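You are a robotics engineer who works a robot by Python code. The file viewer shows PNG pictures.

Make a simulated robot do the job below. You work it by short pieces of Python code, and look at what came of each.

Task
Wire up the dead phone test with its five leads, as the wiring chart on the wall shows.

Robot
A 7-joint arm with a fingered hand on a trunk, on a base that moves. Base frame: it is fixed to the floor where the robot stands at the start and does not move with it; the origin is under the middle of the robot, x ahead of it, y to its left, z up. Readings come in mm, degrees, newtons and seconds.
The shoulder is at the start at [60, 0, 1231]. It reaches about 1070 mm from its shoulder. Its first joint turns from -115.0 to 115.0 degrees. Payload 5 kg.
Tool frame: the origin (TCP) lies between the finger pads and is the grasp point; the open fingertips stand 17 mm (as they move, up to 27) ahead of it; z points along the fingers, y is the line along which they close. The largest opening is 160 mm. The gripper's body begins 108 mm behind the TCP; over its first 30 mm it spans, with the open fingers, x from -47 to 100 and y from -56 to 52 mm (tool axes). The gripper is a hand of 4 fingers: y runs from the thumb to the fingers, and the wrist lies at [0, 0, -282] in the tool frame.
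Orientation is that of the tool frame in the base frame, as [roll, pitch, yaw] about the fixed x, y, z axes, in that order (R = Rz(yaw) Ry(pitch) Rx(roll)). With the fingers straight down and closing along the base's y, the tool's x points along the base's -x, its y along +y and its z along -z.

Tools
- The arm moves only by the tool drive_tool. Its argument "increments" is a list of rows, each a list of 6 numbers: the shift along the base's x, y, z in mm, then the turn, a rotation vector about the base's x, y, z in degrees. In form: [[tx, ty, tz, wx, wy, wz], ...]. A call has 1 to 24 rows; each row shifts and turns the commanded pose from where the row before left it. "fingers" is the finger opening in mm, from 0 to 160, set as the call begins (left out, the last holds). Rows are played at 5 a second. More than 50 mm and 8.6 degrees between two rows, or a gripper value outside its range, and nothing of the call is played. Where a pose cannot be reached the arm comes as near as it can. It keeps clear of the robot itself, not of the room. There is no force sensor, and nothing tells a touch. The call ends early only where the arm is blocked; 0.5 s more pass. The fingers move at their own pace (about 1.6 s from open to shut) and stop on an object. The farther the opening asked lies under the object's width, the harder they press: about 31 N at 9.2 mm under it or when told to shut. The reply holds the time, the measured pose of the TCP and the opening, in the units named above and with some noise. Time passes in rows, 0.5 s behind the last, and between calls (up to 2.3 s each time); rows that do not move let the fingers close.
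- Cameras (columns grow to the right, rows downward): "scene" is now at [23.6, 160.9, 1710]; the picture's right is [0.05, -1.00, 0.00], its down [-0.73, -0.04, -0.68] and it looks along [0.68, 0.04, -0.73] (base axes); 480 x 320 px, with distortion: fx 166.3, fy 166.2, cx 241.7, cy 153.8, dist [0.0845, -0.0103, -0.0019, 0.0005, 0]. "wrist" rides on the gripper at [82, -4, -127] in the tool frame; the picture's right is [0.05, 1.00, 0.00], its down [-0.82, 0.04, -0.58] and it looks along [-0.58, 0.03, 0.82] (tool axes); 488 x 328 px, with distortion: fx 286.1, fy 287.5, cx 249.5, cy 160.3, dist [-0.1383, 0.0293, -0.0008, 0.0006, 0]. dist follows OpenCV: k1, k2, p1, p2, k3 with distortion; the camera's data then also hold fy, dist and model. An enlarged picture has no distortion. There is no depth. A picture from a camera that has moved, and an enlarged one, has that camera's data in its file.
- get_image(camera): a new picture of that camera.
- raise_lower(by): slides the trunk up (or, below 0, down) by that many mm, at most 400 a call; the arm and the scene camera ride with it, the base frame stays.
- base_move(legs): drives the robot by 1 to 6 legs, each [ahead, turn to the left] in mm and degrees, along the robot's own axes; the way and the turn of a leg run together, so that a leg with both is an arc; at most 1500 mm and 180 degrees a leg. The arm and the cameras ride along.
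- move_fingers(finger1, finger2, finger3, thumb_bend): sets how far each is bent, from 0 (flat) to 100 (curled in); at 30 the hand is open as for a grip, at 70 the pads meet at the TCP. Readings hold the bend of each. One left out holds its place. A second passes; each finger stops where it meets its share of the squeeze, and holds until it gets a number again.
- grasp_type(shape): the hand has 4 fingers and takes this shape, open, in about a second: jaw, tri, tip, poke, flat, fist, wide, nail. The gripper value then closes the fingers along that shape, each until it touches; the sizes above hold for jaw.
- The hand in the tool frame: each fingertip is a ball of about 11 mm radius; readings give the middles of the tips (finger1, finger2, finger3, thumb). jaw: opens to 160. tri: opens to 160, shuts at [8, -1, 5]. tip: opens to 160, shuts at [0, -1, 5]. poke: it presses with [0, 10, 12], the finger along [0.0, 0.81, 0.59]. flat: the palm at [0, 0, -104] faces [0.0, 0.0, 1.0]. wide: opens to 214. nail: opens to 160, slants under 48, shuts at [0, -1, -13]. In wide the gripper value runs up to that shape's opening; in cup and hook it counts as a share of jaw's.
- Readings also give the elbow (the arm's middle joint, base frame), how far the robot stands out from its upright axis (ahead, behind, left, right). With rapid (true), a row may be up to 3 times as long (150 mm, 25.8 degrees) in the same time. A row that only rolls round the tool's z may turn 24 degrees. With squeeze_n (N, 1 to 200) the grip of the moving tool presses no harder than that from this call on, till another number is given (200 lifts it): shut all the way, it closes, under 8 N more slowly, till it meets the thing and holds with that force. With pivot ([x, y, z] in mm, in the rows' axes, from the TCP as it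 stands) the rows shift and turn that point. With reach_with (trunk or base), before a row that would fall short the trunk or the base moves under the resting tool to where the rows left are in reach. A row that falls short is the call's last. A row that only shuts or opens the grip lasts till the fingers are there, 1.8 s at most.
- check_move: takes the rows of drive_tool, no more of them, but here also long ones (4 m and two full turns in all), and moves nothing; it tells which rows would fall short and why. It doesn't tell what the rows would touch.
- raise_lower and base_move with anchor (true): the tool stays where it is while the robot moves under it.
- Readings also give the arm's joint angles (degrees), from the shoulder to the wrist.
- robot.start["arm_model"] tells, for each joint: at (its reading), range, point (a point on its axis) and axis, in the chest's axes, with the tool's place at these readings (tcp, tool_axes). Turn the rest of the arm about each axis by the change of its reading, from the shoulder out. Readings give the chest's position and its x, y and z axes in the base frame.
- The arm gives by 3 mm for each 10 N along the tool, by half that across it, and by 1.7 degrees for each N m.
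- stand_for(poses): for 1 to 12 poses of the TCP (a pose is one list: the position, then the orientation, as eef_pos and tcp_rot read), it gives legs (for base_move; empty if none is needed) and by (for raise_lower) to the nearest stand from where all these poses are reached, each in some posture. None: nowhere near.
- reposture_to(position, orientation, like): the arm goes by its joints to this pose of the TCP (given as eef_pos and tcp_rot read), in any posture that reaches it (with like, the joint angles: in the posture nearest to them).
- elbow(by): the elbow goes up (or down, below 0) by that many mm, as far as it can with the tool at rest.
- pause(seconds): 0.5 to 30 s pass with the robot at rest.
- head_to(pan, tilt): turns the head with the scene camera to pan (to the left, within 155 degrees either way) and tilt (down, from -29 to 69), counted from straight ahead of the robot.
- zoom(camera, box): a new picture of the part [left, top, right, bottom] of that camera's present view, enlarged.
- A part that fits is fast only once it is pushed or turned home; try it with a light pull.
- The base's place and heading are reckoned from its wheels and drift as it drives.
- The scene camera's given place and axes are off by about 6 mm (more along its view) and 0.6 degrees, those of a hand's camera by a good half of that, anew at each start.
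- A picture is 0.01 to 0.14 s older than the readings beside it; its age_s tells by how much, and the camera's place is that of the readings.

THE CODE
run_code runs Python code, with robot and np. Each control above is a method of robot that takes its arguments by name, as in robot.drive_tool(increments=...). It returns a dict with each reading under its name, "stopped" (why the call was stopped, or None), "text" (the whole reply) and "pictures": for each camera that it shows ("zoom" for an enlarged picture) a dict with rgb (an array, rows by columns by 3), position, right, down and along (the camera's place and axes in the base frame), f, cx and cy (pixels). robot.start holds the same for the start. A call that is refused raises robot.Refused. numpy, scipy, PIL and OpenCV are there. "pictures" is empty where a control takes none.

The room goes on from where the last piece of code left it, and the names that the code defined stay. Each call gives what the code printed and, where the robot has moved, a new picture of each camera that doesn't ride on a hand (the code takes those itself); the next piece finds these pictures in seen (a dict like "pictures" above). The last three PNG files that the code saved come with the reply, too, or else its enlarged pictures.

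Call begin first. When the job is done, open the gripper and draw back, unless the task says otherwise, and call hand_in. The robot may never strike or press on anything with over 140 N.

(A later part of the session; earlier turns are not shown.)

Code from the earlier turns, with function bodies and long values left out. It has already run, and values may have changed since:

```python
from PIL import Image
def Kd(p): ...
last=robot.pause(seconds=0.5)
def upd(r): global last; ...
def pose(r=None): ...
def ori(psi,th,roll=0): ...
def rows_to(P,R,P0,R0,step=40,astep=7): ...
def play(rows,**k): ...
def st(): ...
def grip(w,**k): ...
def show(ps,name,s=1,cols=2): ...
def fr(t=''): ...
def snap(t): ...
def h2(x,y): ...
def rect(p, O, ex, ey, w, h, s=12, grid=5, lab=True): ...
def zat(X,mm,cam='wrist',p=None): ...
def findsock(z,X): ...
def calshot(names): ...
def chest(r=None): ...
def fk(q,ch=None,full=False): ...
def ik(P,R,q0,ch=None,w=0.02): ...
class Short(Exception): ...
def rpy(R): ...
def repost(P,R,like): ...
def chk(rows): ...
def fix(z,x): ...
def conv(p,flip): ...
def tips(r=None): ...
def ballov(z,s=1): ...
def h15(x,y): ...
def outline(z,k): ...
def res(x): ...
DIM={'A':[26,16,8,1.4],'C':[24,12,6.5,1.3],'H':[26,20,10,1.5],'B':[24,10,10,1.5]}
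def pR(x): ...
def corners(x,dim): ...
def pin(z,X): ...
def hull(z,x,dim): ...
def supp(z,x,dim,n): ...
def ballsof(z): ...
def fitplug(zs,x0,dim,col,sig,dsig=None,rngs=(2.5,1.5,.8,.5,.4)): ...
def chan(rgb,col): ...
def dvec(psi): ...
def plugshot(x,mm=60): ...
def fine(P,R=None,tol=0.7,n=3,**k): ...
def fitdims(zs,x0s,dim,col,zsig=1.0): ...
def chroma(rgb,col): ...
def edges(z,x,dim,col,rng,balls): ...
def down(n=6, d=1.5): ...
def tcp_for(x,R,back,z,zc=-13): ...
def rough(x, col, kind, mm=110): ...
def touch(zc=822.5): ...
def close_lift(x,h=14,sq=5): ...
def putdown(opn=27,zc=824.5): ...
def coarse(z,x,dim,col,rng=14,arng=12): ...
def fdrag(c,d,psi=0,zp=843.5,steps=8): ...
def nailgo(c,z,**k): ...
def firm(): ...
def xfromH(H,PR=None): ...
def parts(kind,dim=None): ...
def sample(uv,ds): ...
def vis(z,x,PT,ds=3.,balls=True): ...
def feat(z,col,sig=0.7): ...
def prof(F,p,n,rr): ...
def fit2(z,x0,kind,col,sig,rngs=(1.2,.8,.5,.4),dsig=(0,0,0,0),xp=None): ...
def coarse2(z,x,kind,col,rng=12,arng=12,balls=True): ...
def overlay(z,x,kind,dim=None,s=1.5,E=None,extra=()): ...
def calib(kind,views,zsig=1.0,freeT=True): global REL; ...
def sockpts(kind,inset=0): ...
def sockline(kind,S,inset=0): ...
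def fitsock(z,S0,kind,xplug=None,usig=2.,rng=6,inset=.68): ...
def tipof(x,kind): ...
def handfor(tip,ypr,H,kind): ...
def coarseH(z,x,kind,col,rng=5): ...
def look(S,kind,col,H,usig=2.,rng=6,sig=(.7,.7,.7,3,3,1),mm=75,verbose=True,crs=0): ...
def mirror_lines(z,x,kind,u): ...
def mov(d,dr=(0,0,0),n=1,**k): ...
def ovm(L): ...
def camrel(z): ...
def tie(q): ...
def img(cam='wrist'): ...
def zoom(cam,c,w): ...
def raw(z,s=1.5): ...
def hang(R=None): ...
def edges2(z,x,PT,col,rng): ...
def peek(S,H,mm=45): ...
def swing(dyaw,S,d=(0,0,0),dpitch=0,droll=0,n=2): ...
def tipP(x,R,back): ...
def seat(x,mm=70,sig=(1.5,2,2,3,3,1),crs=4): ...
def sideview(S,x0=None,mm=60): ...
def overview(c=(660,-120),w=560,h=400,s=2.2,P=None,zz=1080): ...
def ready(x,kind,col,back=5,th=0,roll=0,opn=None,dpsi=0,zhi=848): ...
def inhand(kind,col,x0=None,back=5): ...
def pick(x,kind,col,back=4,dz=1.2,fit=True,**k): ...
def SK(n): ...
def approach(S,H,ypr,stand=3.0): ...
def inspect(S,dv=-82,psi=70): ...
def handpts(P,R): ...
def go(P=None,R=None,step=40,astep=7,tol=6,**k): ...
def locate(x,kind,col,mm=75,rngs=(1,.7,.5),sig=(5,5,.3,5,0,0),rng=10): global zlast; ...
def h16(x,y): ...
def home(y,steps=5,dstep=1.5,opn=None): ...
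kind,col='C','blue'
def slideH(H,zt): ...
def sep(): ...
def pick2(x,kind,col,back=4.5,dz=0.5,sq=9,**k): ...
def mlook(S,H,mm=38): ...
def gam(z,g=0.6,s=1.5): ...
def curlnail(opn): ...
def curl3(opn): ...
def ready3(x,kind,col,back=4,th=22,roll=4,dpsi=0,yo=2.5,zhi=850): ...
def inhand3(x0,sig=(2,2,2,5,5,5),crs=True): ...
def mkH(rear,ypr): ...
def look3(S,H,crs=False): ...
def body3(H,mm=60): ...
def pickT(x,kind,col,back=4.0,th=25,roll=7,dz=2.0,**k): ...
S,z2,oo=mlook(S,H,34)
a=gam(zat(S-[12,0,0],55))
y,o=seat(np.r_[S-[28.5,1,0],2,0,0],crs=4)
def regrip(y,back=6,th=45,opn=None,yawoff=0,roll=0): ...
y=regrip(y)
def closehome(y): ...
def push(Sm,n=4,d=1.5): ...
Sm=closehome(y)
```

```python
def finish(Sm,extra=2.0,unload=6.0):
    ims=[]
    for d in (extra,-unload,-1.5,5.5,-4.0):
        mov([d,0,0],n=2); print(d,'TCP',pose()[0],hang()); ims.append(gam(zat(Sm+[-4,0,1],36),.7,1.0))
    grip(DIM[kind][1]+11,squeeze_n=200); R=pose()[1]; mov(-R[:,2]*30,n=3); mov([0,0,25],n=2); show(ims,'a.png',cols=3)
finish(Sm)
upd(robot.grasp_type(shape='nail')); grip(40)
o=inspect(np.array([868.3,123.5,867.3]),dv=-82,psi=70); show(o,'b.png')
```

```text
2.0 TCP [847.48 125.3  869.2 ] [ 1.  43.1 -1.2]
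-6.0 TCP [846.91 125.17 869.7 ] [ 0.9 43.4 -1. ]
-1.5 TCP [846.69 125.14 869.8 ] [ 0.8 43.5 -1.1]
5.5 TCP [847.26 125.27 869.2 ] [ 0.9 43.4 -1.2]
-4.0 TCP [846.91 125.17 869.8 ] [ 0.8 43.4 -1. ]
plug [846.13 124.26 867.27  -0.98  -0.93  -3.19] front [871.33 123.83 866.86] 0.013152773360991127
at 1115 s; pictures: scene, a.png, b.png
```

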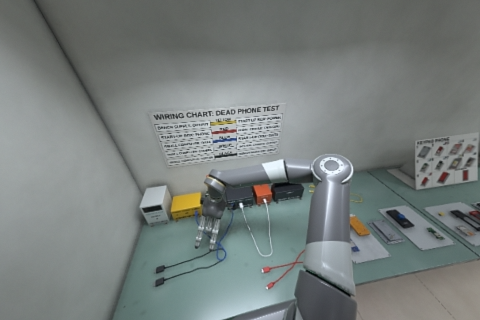

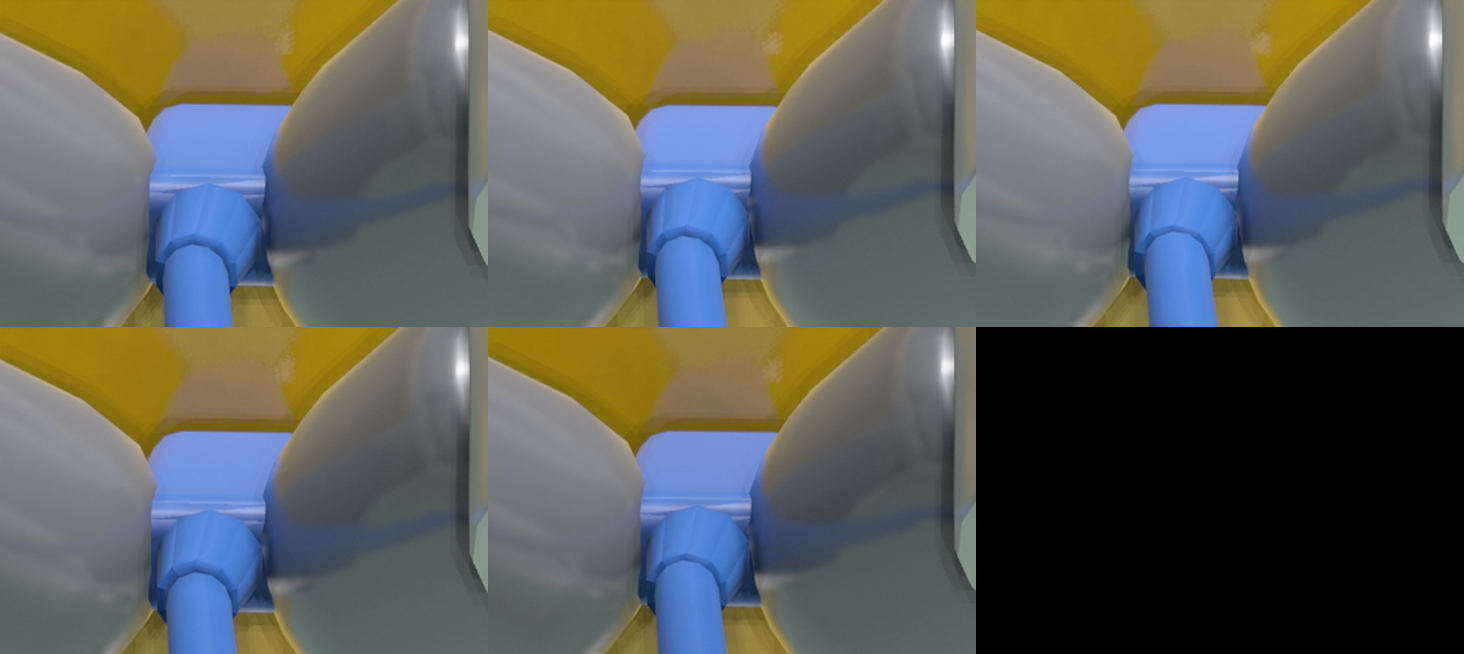

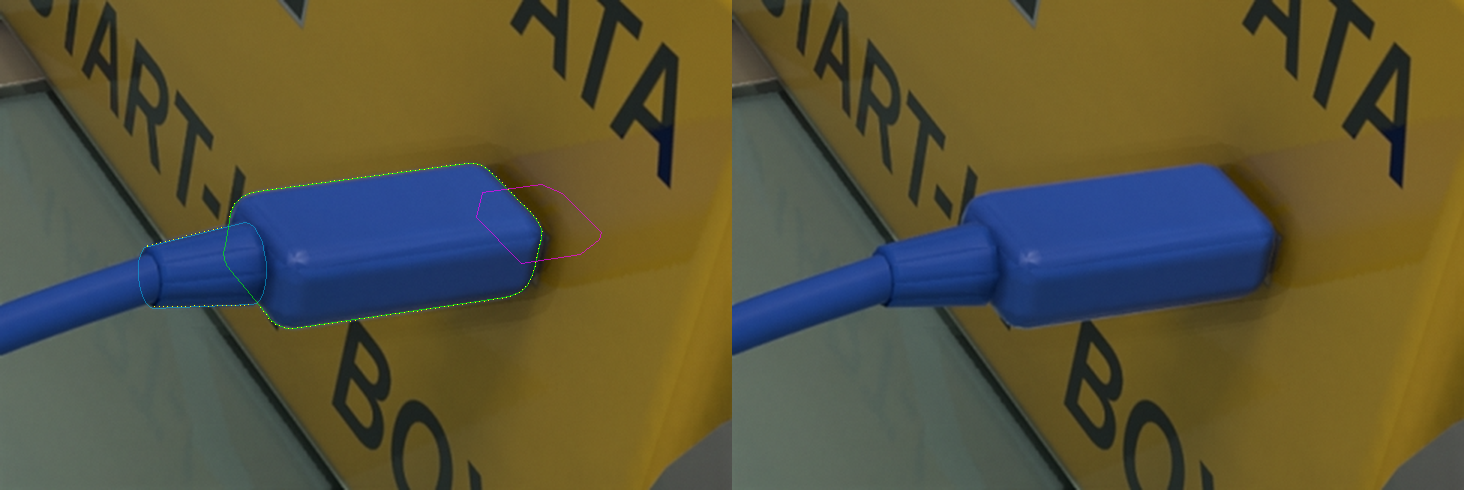

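```python
go([740,40,950],ori(30,0)); p,o=overview(c=(660,70),w=620,h=420,s=2.2,P=[560,70,1080]); Image.fromarray(o).save('a.png'); st()
```

```text
P [ 561.07   69.98 1081.1 ] z [ 0.01 -0.   -1.  ] y [ 0.  1. -0.] w 158.8 q [48.0, 47.9, 114.6, 129.7, -72.3, 94.7, -31.6] elb [ 506.32 -317.03 1408.9 ] chest [ 235.64 -138.78 1137.4 ]
at 1119 s; pictures: scene, a.png
```

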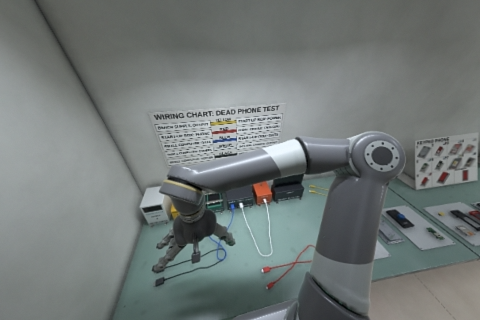

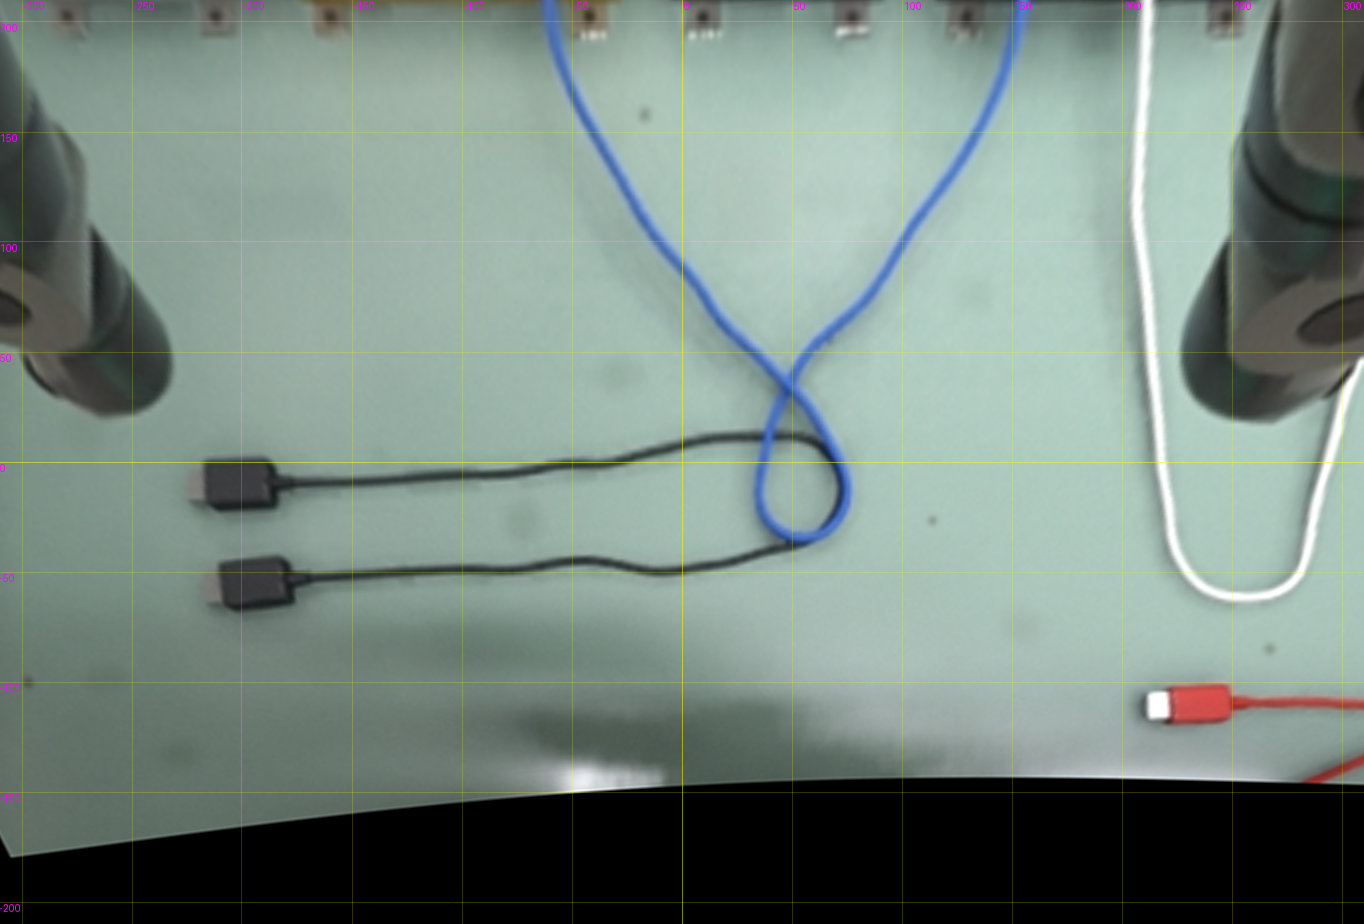

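```python
kind,col='H','black'
go([600,190,960],ori(45,0)); grip(23.5,squeeze_n=200); go([600,215,900],ori(90,0)); go([600,215,845],ori(90,0)); st()
w=img(); o=rect(w,[620,235,824],[0,-1,0],[1,0,0],140,110,6,10); show([raw(w),o],'a.png'); print(tips())
```

```text
P [601.49 214.3  845.7 ] z [ 0.  0. -1.] y [-1.  0. -0.] w 23.8 q [6.4, 64.4, 72.3, 118.7, -95.1, 74.8, -96.2] elb [ 653.98 -138.3  1291.3 ] chest [ 236.84 -138.96 1138.2 ]
[[479.4  184.49 858.32]
 [579.45 214.01 857.52]
 [478.6  244.39 858.02]
 [626.04 214.23 859.79]]
at 1127 s; pictures: scene, a.png
```

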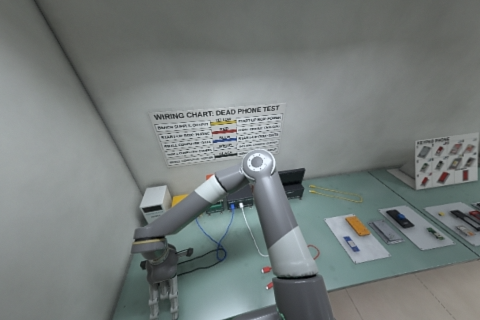

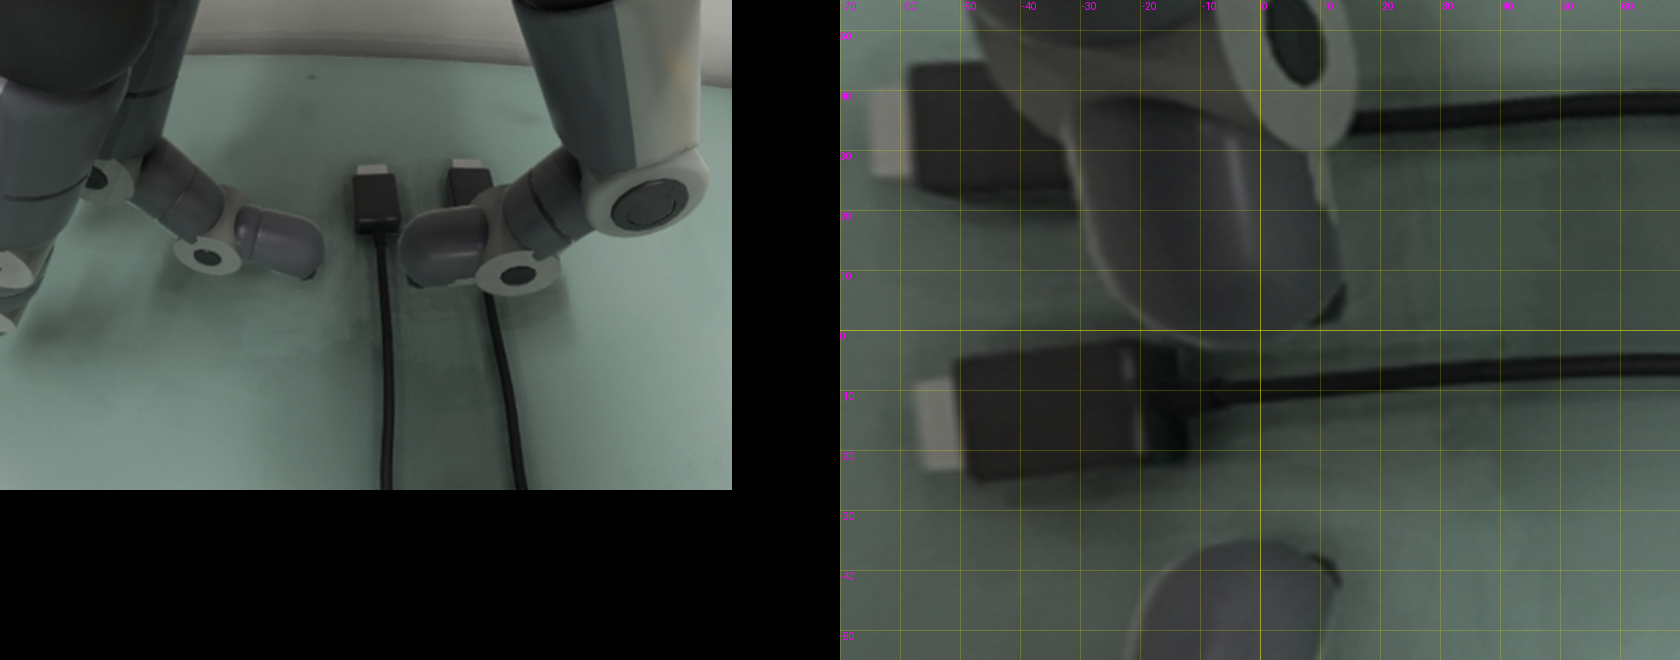

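```python
mov([1.5,6,0]); touch(822.8); mov([-45,0,0],n=9); a=raw(img()); mov([0,0,40],n=4); go([600,215,900],ori(90,0))
w=img(); o=rect(w,[610,245,826],[0,-1,0],[1,0,0],160,150,5,10); show([a,o],'a.png')
```

```text
touch z 821.6 roll -0.3
at 1134 s; pictures: scene, a.png
```

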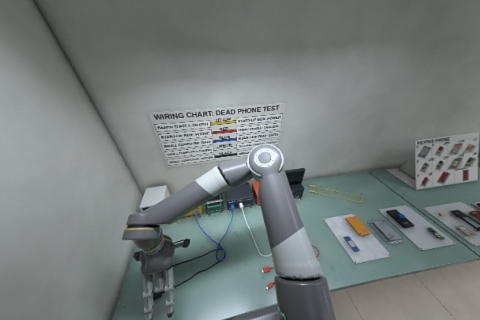

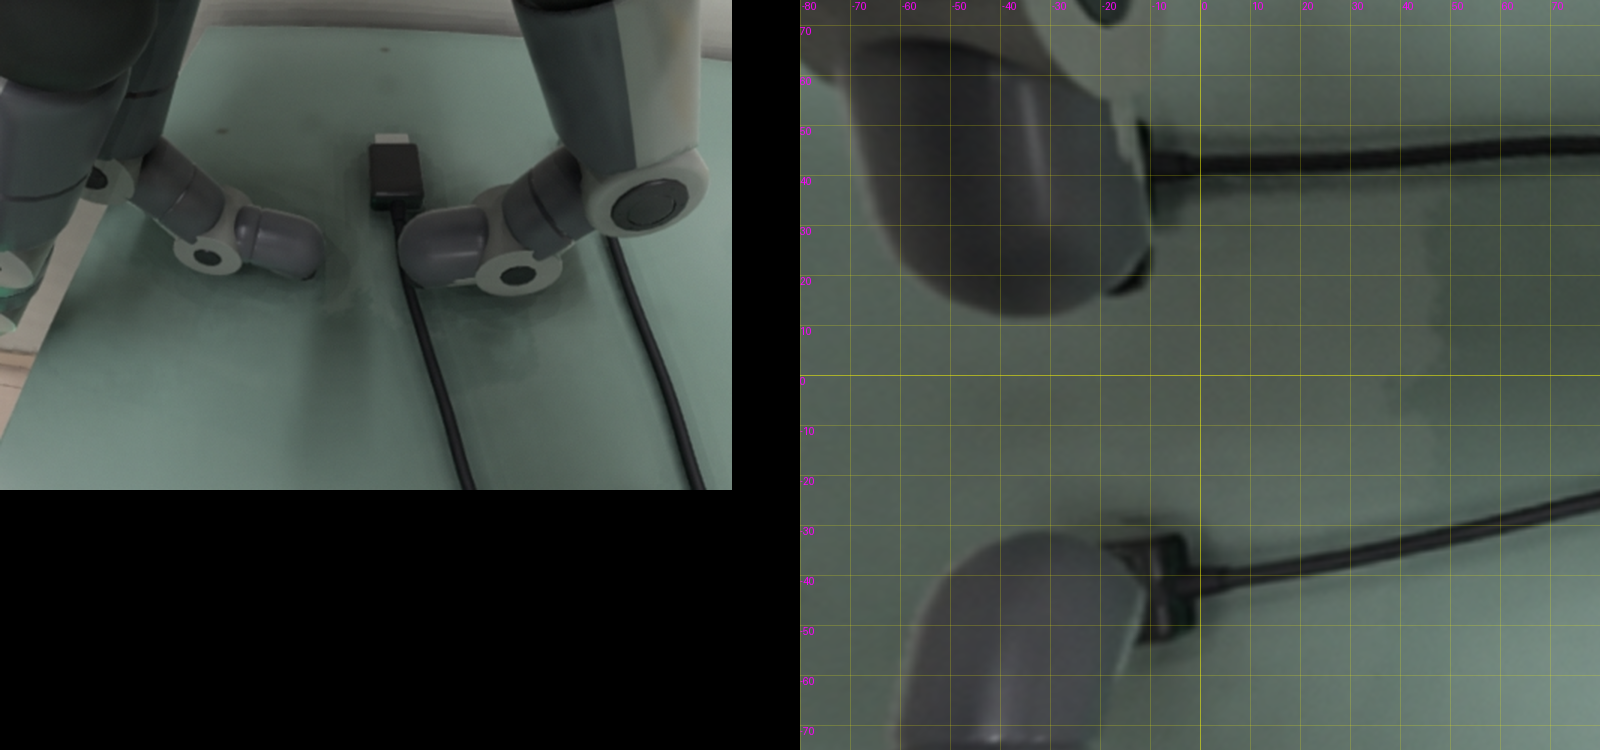

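```python
go([652,262,890],ori(90,0)); H=pick([652,254,0,90,0,0],'H','black',back=11); st()
upd(robot.pause(seconds=2)); xh,H,o1,_=inhand(kind,col,xfromH(H))
```

```text
loc [652.85 253.26 828.85  92.23   0.     0.  ] 0.034319632577794947
loc [650.67 253.55 828.7   92.6    0.     0.  ] 0.044261844176974714 off [ 0.01 -0.7 ]
touch z 823.4 roll -0.1
shut nail 13.0 [[30.0, 109.2, -3.4], [0.5, 16.0, -12.8], [-29.6, 108.9, -2.1], [-0.4, -21.5, -13.7]] [15.0, 72.0, 13.0, 56.0]
lift nail 12.9 [[30.3, 104.2, 0.2], [0.5, 16.0, -12.8], [-30.3, 105.6, 1.1], [-0.4, -21.5, -13.7]] [18.0, 72.0, 16.0, 56.0]
firm w=9.7 fingers 133.9 [[29.4, 126.3, -16.4], [0.5, 16.7, -11.4], [-29.9, 126.4, -17.8], [-0.4, -19.9, -12.7]] [1.0, 72.0, 1.0, 57.0]
in hand rear [10.08 -1.98 -1.67] tip [-28.8   -1.91  -2.06] yaw,pitch,roll [0.1  0.57 0.01] rms 0.025
P [650.48 264.61 847.3 ] z [ 0. -0. -1.] y [-1.   -0.04 -0.  ] w 133.9 q [0.0, 66.6, 70.2, 105.1, -92.9, 78.4, -107.6] elb [ 658.61 -100.63 1276.9 ] chest [ 238.27 -137.54 1135.2 ]
in hand rear [10.07 -1.97 -1.66] tip [-28.81  -1.9   -2.05] yaw,pitch,roll [0.11 0.57 0.05] rms 0.028
at 1149 s; pictures: scene, a.png
```

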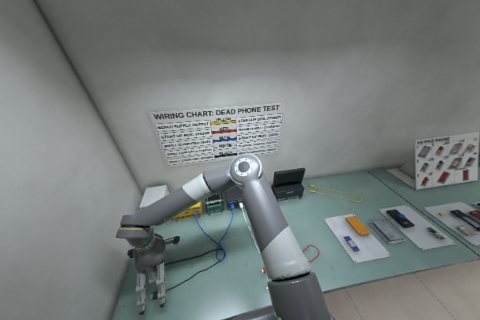

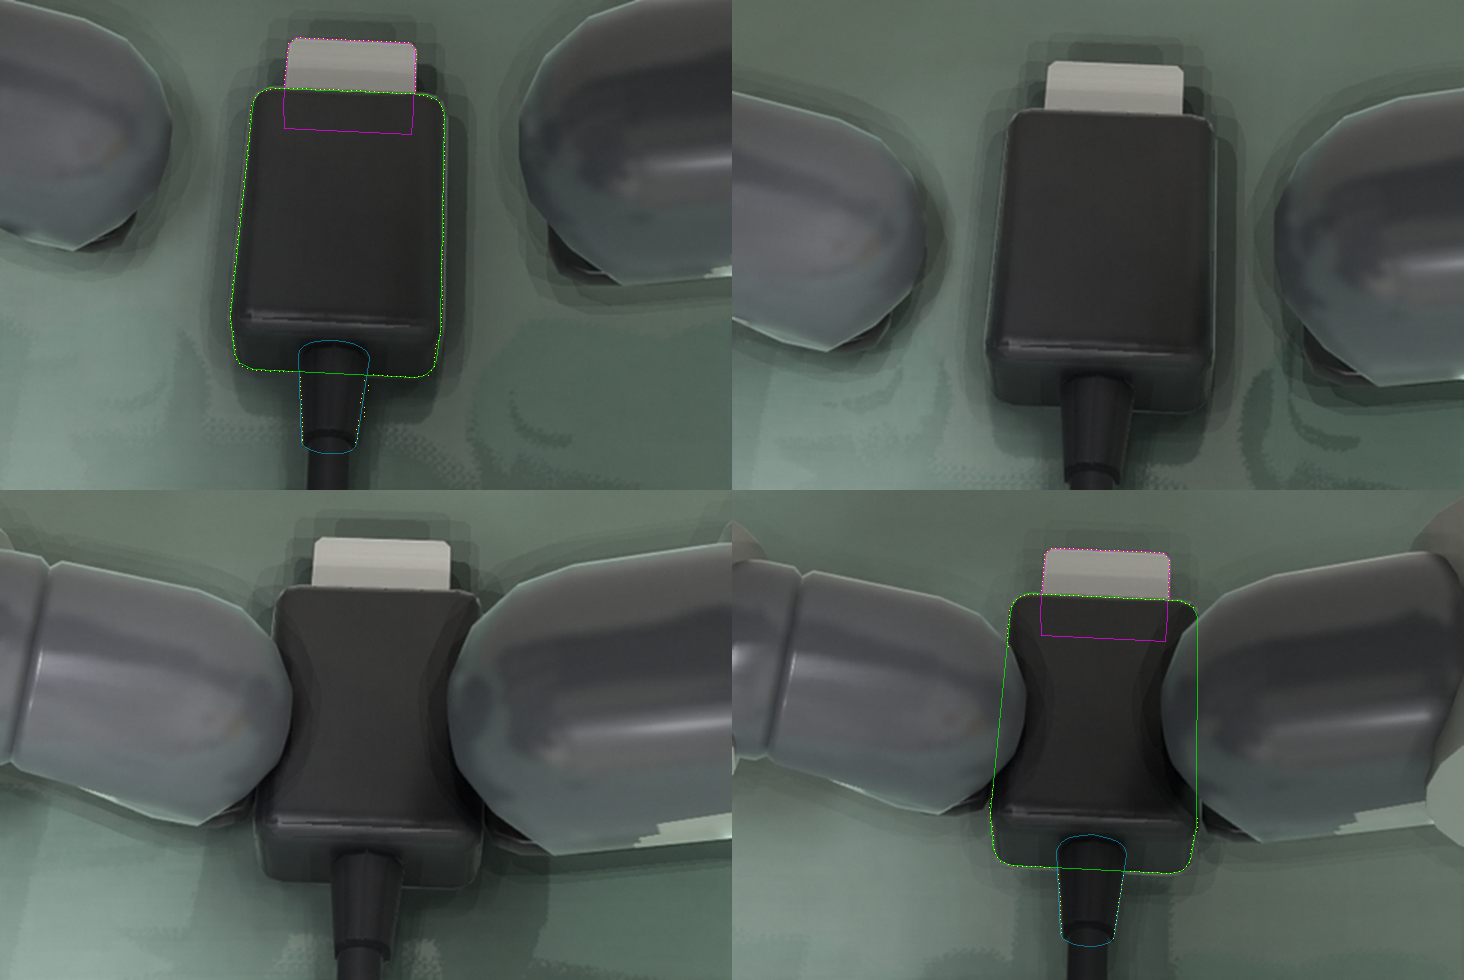

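```python
go([645,285,930],ori(90,0),step=20); go([630,300,1050],ori(90,0),step=20); go([620,300,1130],ori(90,0),step=20); st()
p=img('scene'); z=zat(np.array([640,100,860.]),600,'scene',p); show([raw(z,2.2)],'a.png'); show(img(),'b.png',s=1.5)
```

```text
P [ 620.23  298.8  1129.7 ] z [-0.   -0.01 -1.  ] y [-1.  0. -0.] w 133.9 q [-1.6, 45.3, 84.7, 89.1, -78.6, 105.4, -126.0] elb [ 572.3  -91.1 1404.6] chest [ 236.62 -138.36 1138.2 ]
at 1154 s; pictures: scene, a.png, b.png
```

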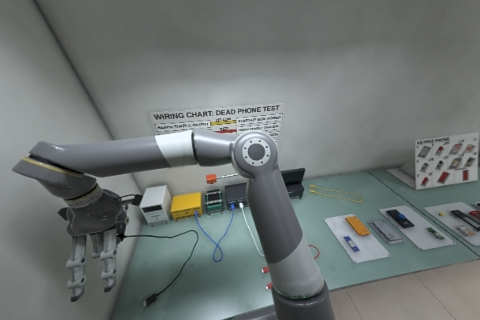

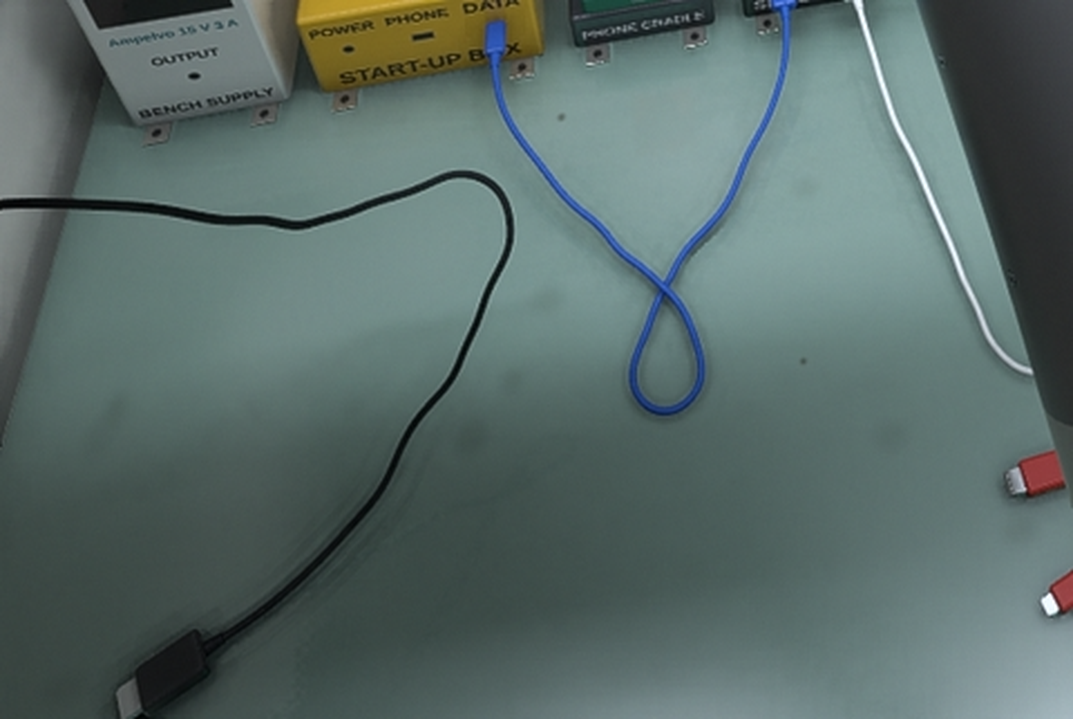

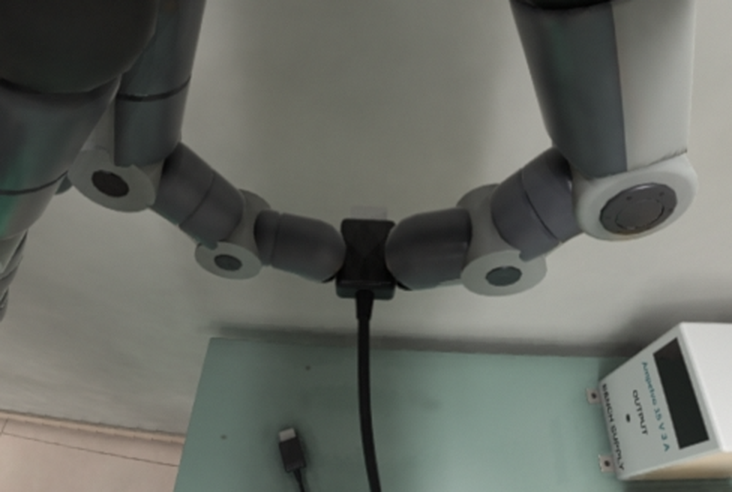

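```python
go([680,200,1130],ori(50,0),step=22); go([720,20,1110],ori(0,0),step=22); go([740,-200,1040],ori(-35,0),step=22); go([750,-385,900],ori(-50,0),step=20); st()
xh,H,o1,_=inhand(kind,col,xfromH(H))
p=img('scene'); z=zat(np.array([660,-100,830.]),800,'scene',p); show([raw(z,2.4)],'a.png')
```

```text
P [ 752.01 -387.9   899.6 ] z [-0.  0. -1.] y [ 0.77  0.64 -0.  ] w 134.4 q [79.4, 57.0, 70.7, 108.5, -82.7, 75.6, -44.3] elb [ 395.66 -457.06 1335.8 ] chest [ 235.04 -138.68 1136.6 ]
in hand rear [10.39 -2.16 -2.43] tip [-28.49  -1.99  -2.59] yaw,pitch,roll [0.24 0.24 0.6 ] rms 0.027
at 1164 s; pictures: scene, a.png
```

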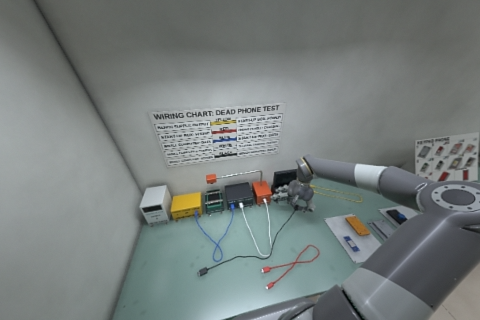

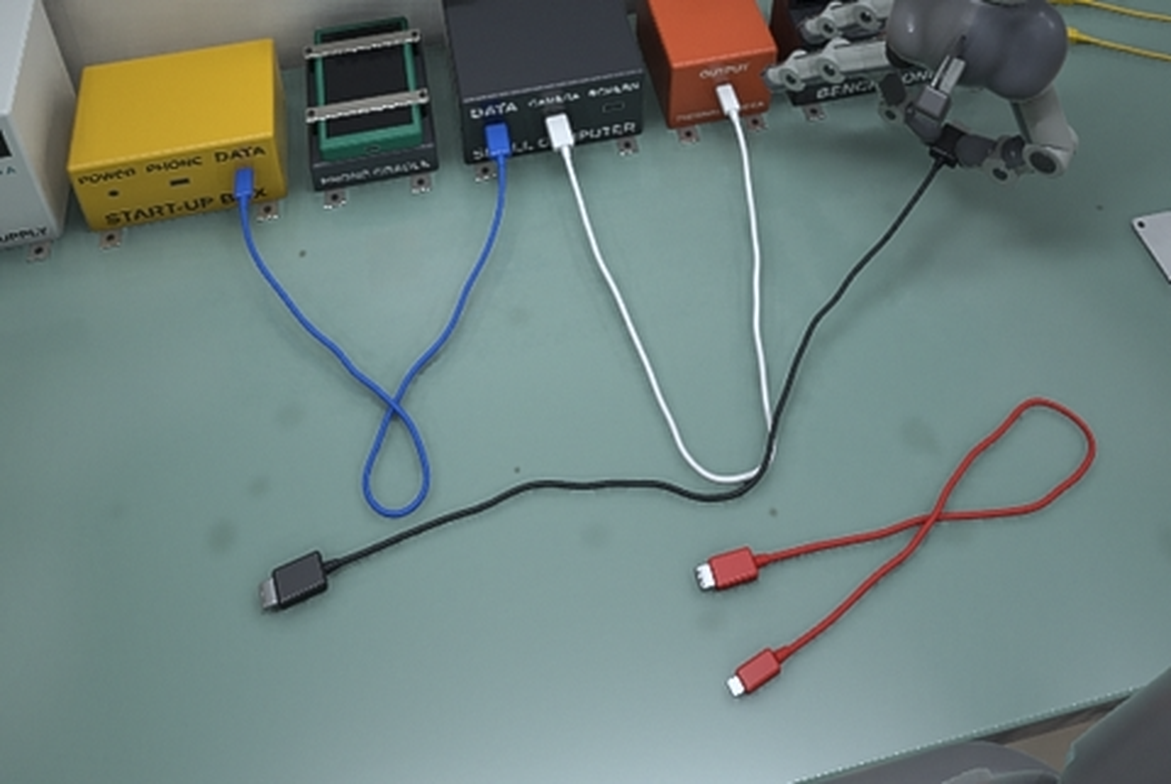

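```python
go([730,-425,860],ori(-25,0),step=12); putdown(31,823.5); 
x,rms,o=locate(np.array([721,-421,0,-32,0,0.]),'H','black',rng=12); print(x,rms); show([o],'b.png')
mov([0,0,15],n=2)
H=pickT(x,'H','black',back=4.0,th=22,roll=6,dz=2.0); upd(robot.pause(seconds=2)); H,o=body3(H)
```

```text
touch z 826.3 roll -0.2
[ 721.77 -416.47  826.71  -44.44    0.      0.  ] 0.19657996589862042
loc [ 721.17 -413.77  827.46  -53.61    0.      0.  ] 0.061541567187984154
loc [ 721.42 -413.33  828.02  -53.58    0.      0.  ] 0.04337554969119398 off [2.41 0.1 ]
loc [ 722.55 -413.06  827.55  -53.41    0.      0.  ] 0.04043568861057923 off [-0.61  0.2 ]
touch z 824.2 roll 5.66
shut nail 13.3 [[29.8, 110.0, -2.6], [-0.3, 16.6, -11.1], [-30.4, 103.0, 1.8], [-0.8, -21.3, -13.8]] [14.0, 72.0, 20.0, 56.0]
lift nail 13.1 [[29.9, 105.2, 0.1], [0.1, 16.0, -11.2], [-30.4, 103.0, 1.8], [-0.8, -21.3, -13.8]] [18.0, 72.0, 21.0, 57.0]
in hand rear [ 8.42 -1.17 -6.69] tip [-27.87  -4.01   6.99] ypr [ -4.48 -20.6  -14.26] world [ 723.27 -411.63  841.03  -57.73    0.83   -6.94] rms 0.062 sep 37.3 dz -2.6
full nail 11.9 [[29.1, 104.9, -0.1], [0.1, 16.0, -11.2], [-30.0, 102.9, -0.1], [-0.8, -21.3, -13.8]] [19.0, 72.0, 20.0, 57.0]
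full nail 11.1 [[29.2, 95.5, 4.5], [0.1, 16.0, -11.2], [-30.0, 95.9, 3.9], [0.5, -20.5, -12.7]] [26.0, 72.0, 27.0, 57.0]
flat fingers 134.2 [[30.4, 125.1, -16.0], [0.1, 16.0, -11.2], [-29.5, 124.8, -14.7], [0.5, -20.5, -12.7]] [1.0, 72.0, 1.0, 57.0]
t 1183.0 rear [ 8.88 -1.52 -6.87] tip [-27.43  -3.92   6.84] ypr [ -3.78 -20.65 -13.14] world [-57.17   0.96  -6.08] rms 0.021 [16.0, -11.2] [-20.5, -12.7]
t 1185.0 rear [ 8.96 -1.52 -7.01] tip [-27.34  -3.97   6.71] ypr [ -3.85 -20.67 -13.1 ] world [-57.1    0.83  -5.91] rms 0.024 [16.0, -11.2] [-20.5, -12.7]
at 1185 s; pictures: scene, b.png, a.png
```

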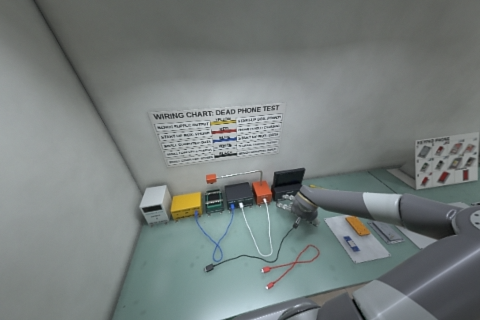

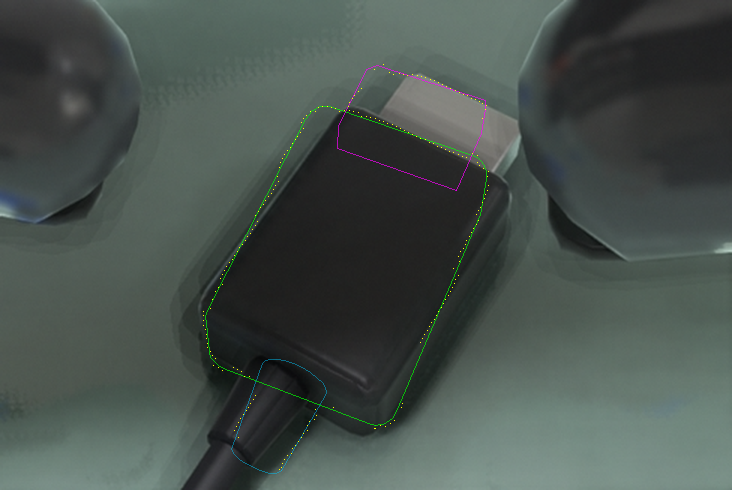

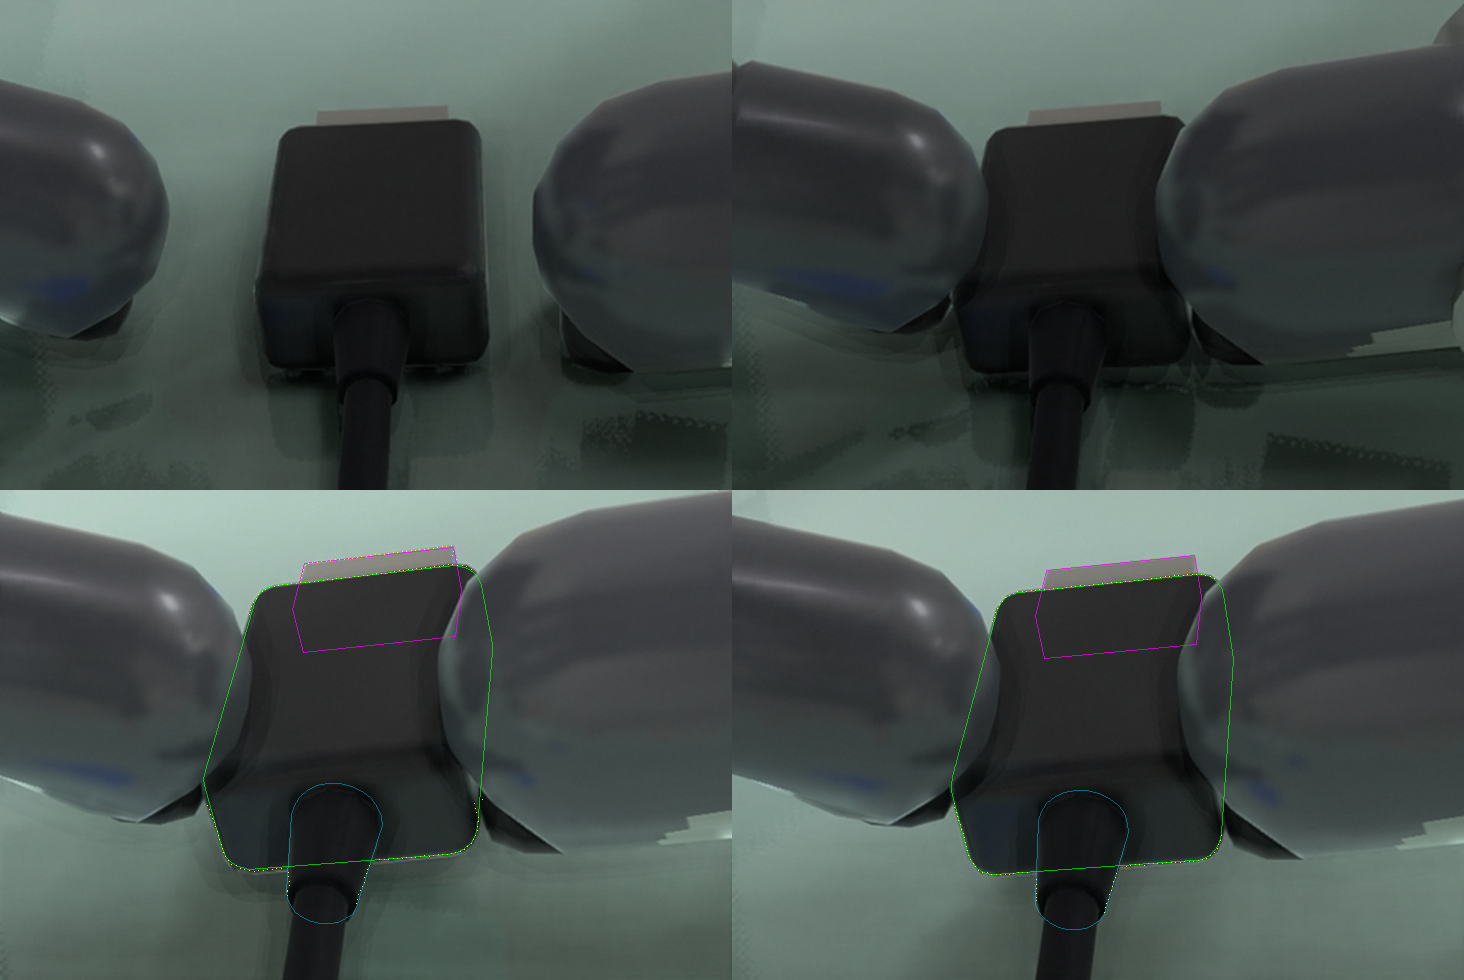

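```python
def approachT(S,H,ypr=(0,1,0),via=()):
    for t,yp in via:
        P,R=handfor(t,yp,H,kind); go(P,R,step=10,astep=4)
    P,R=handfor(S-[28,0,0],ypr,H,kind); go(P,R,step=10,astep=4); H,o1=body3(H)
    P,R=handfor(S-[11,0,0],ypr,H,kind); go(P,R,step=6,astep=3); H,o2=body3(H)
    x0=xfromH(H); z2=zat(.5*(S+tipof(x0,kind)),44); S,_,n=fitsock(z2,S,kind,xfromH(H,z2['pose']),2,7)
    S,z2,oo=mlook(S,H,44); show([o1,o2,oo[0],gam(z2)],'a.png'); return S,H
S,H=approachT(np.array([868,-414,867.]),H,via=[([770,-430,866],[-35,1,-3]),([810,-418,867],[-8,1,0])])
```

```text
t 1190.1 rear [ 9.01 -1.56 -6.9 ] tip [-27.31  -3.9    6.76] ypr [ -3.69 -20.57 -12.42] world [0.03 0.84 0.65] rms 0.024 [16.0, -11.2] [-20.5, -12.7]
t 1191.2 rear [ 8.61 -1.55 -6.61] tip [-27.63  -3.8    7.31] ypr [ -3.55 -20.97 -12.12] world [0.05 1.07 0.14] rms 0.036 [16.0, -11.2] [-20.5, -12.7]
TCP [ 828.93 -412.96  864.  ] hand [-0.9 22.3 11.8] sock [ 863.99 -414.2   867.98] 96 tip-sock (fixed H) [-6.53 -1.43 -0.83] ypr [0.05 1.07 0.14] f3 [ 842.95 -294.01  912.12]
at 1191 s; pictures: scene, a.png
```

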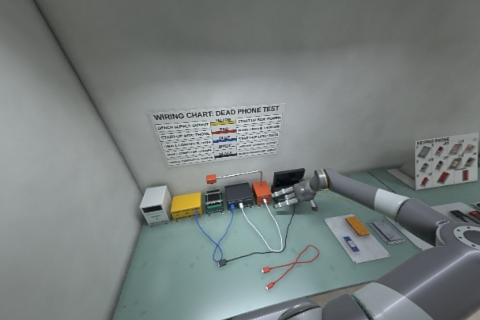

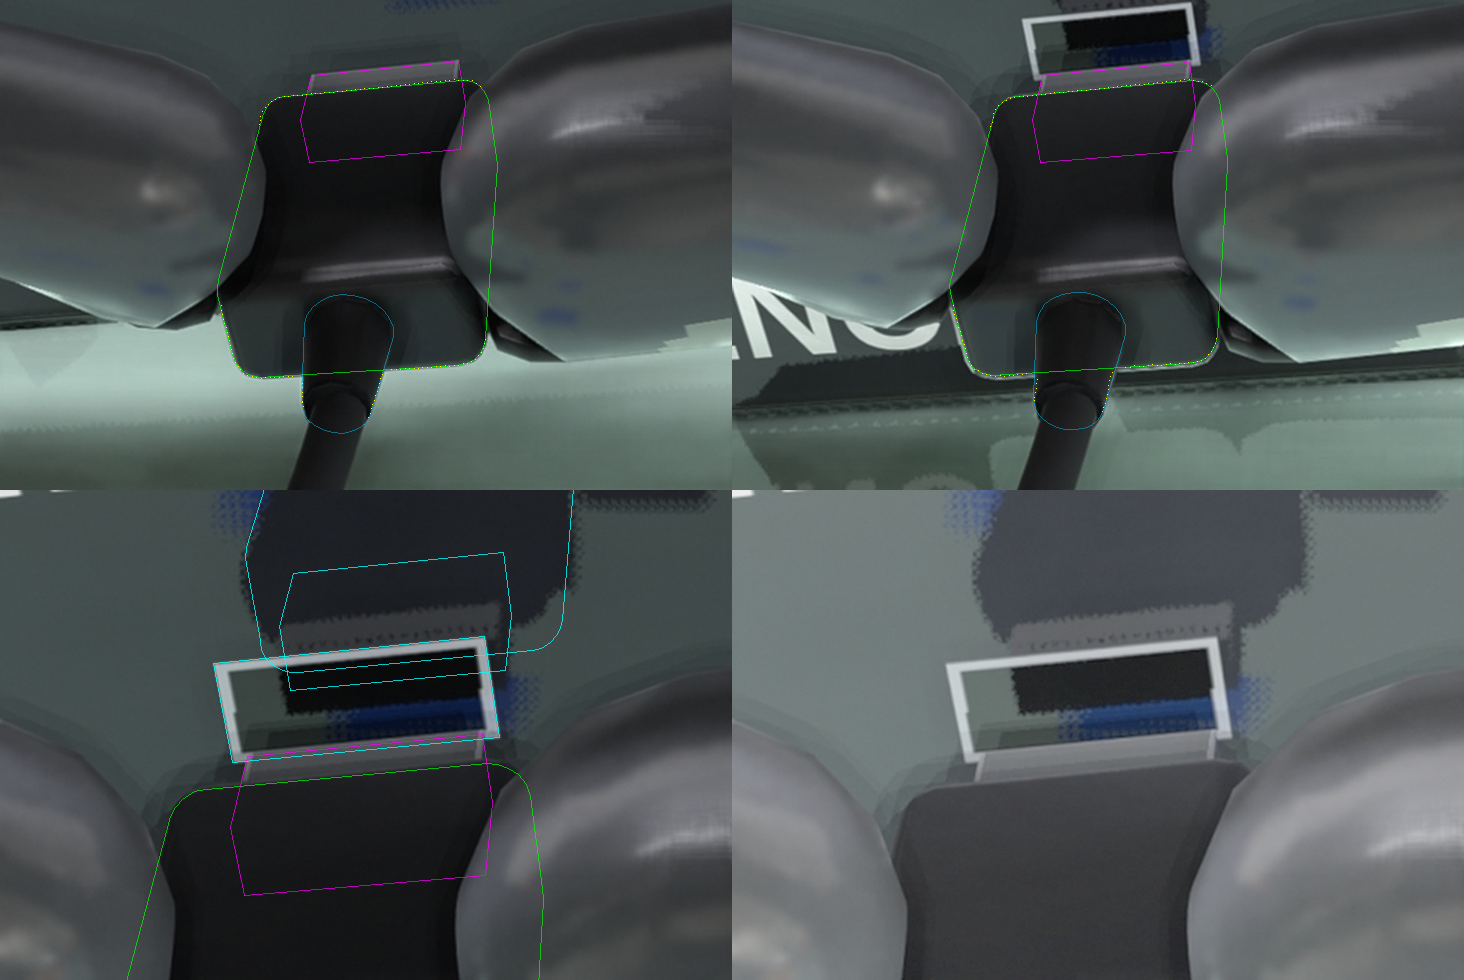

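```python
mov([1.8,1.3,1.6]); S_,z2,oo=mlook(S,H,36); show([oo[0],gam(z2)],'a.png',s=1.2)
```

```text
TCP [ 831.2  -412.45  865.9 ] hand [-0.9 22.3 11.8] sock [ 864.17 -414.77  867.55] 77 tip-sock (fixed H) [-4.43 -0.35  1.5 ] ypr [0.05 1.07 0.14] f3 [ 845.22 -293.5   914.02]
at 1192 s; pictures: scene, a.png
```

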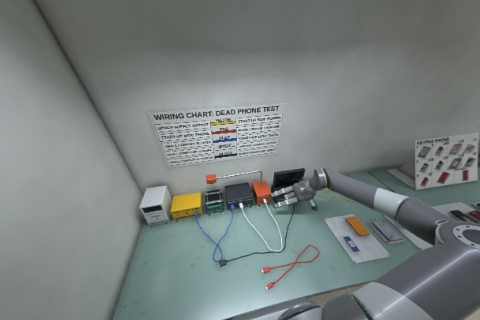

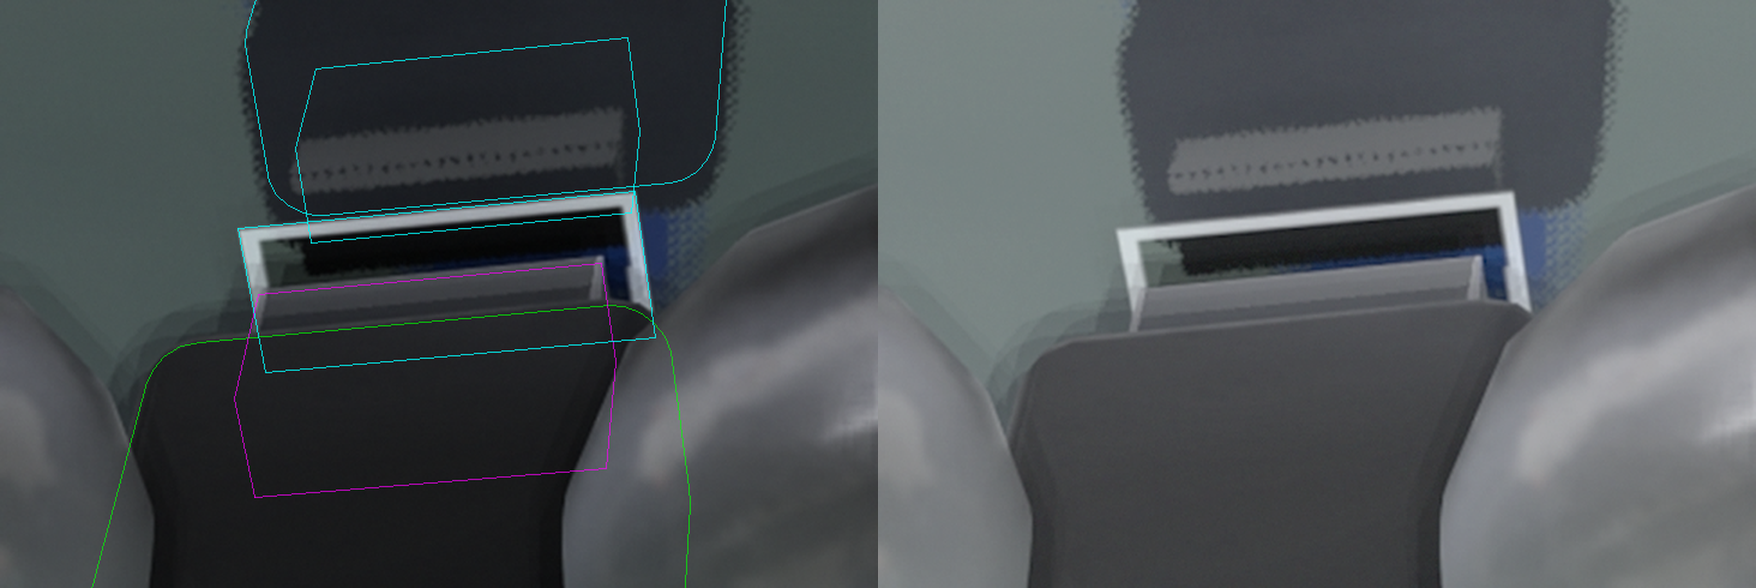

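```python
def steps(S,ds,mm=45):
    ims=[]
    for d in ds:
        mov(d); print(pose()[0],hang(),sep()); ims.append(gam(zat(S-[7,0,0],mm)))
    show(ims,'a.png')
steps(S,([1.2,0.25,-0.35],[1.4,0,0],[1.5,0,0],[1.5,0,0]))
```

```text
[ 833.35 -410.75  865.6 ] [-0.9 22.3 11.8] sep 36.5 dz -1.5
[ 833.89 -411.03  864.3 ] [-0.9 22.3 11.8] sep 36.5 dz -1.5
[ 834.14 -411.54  865.  ] [-0.9 22.3 11.8] sep 36.9 dz -2.8
[ 835.6 -411.6  865.3] [-0.9 22.3 11.8] sep 36.9 dz -2.8
at 1194 s; pictures: scene, a.png
```

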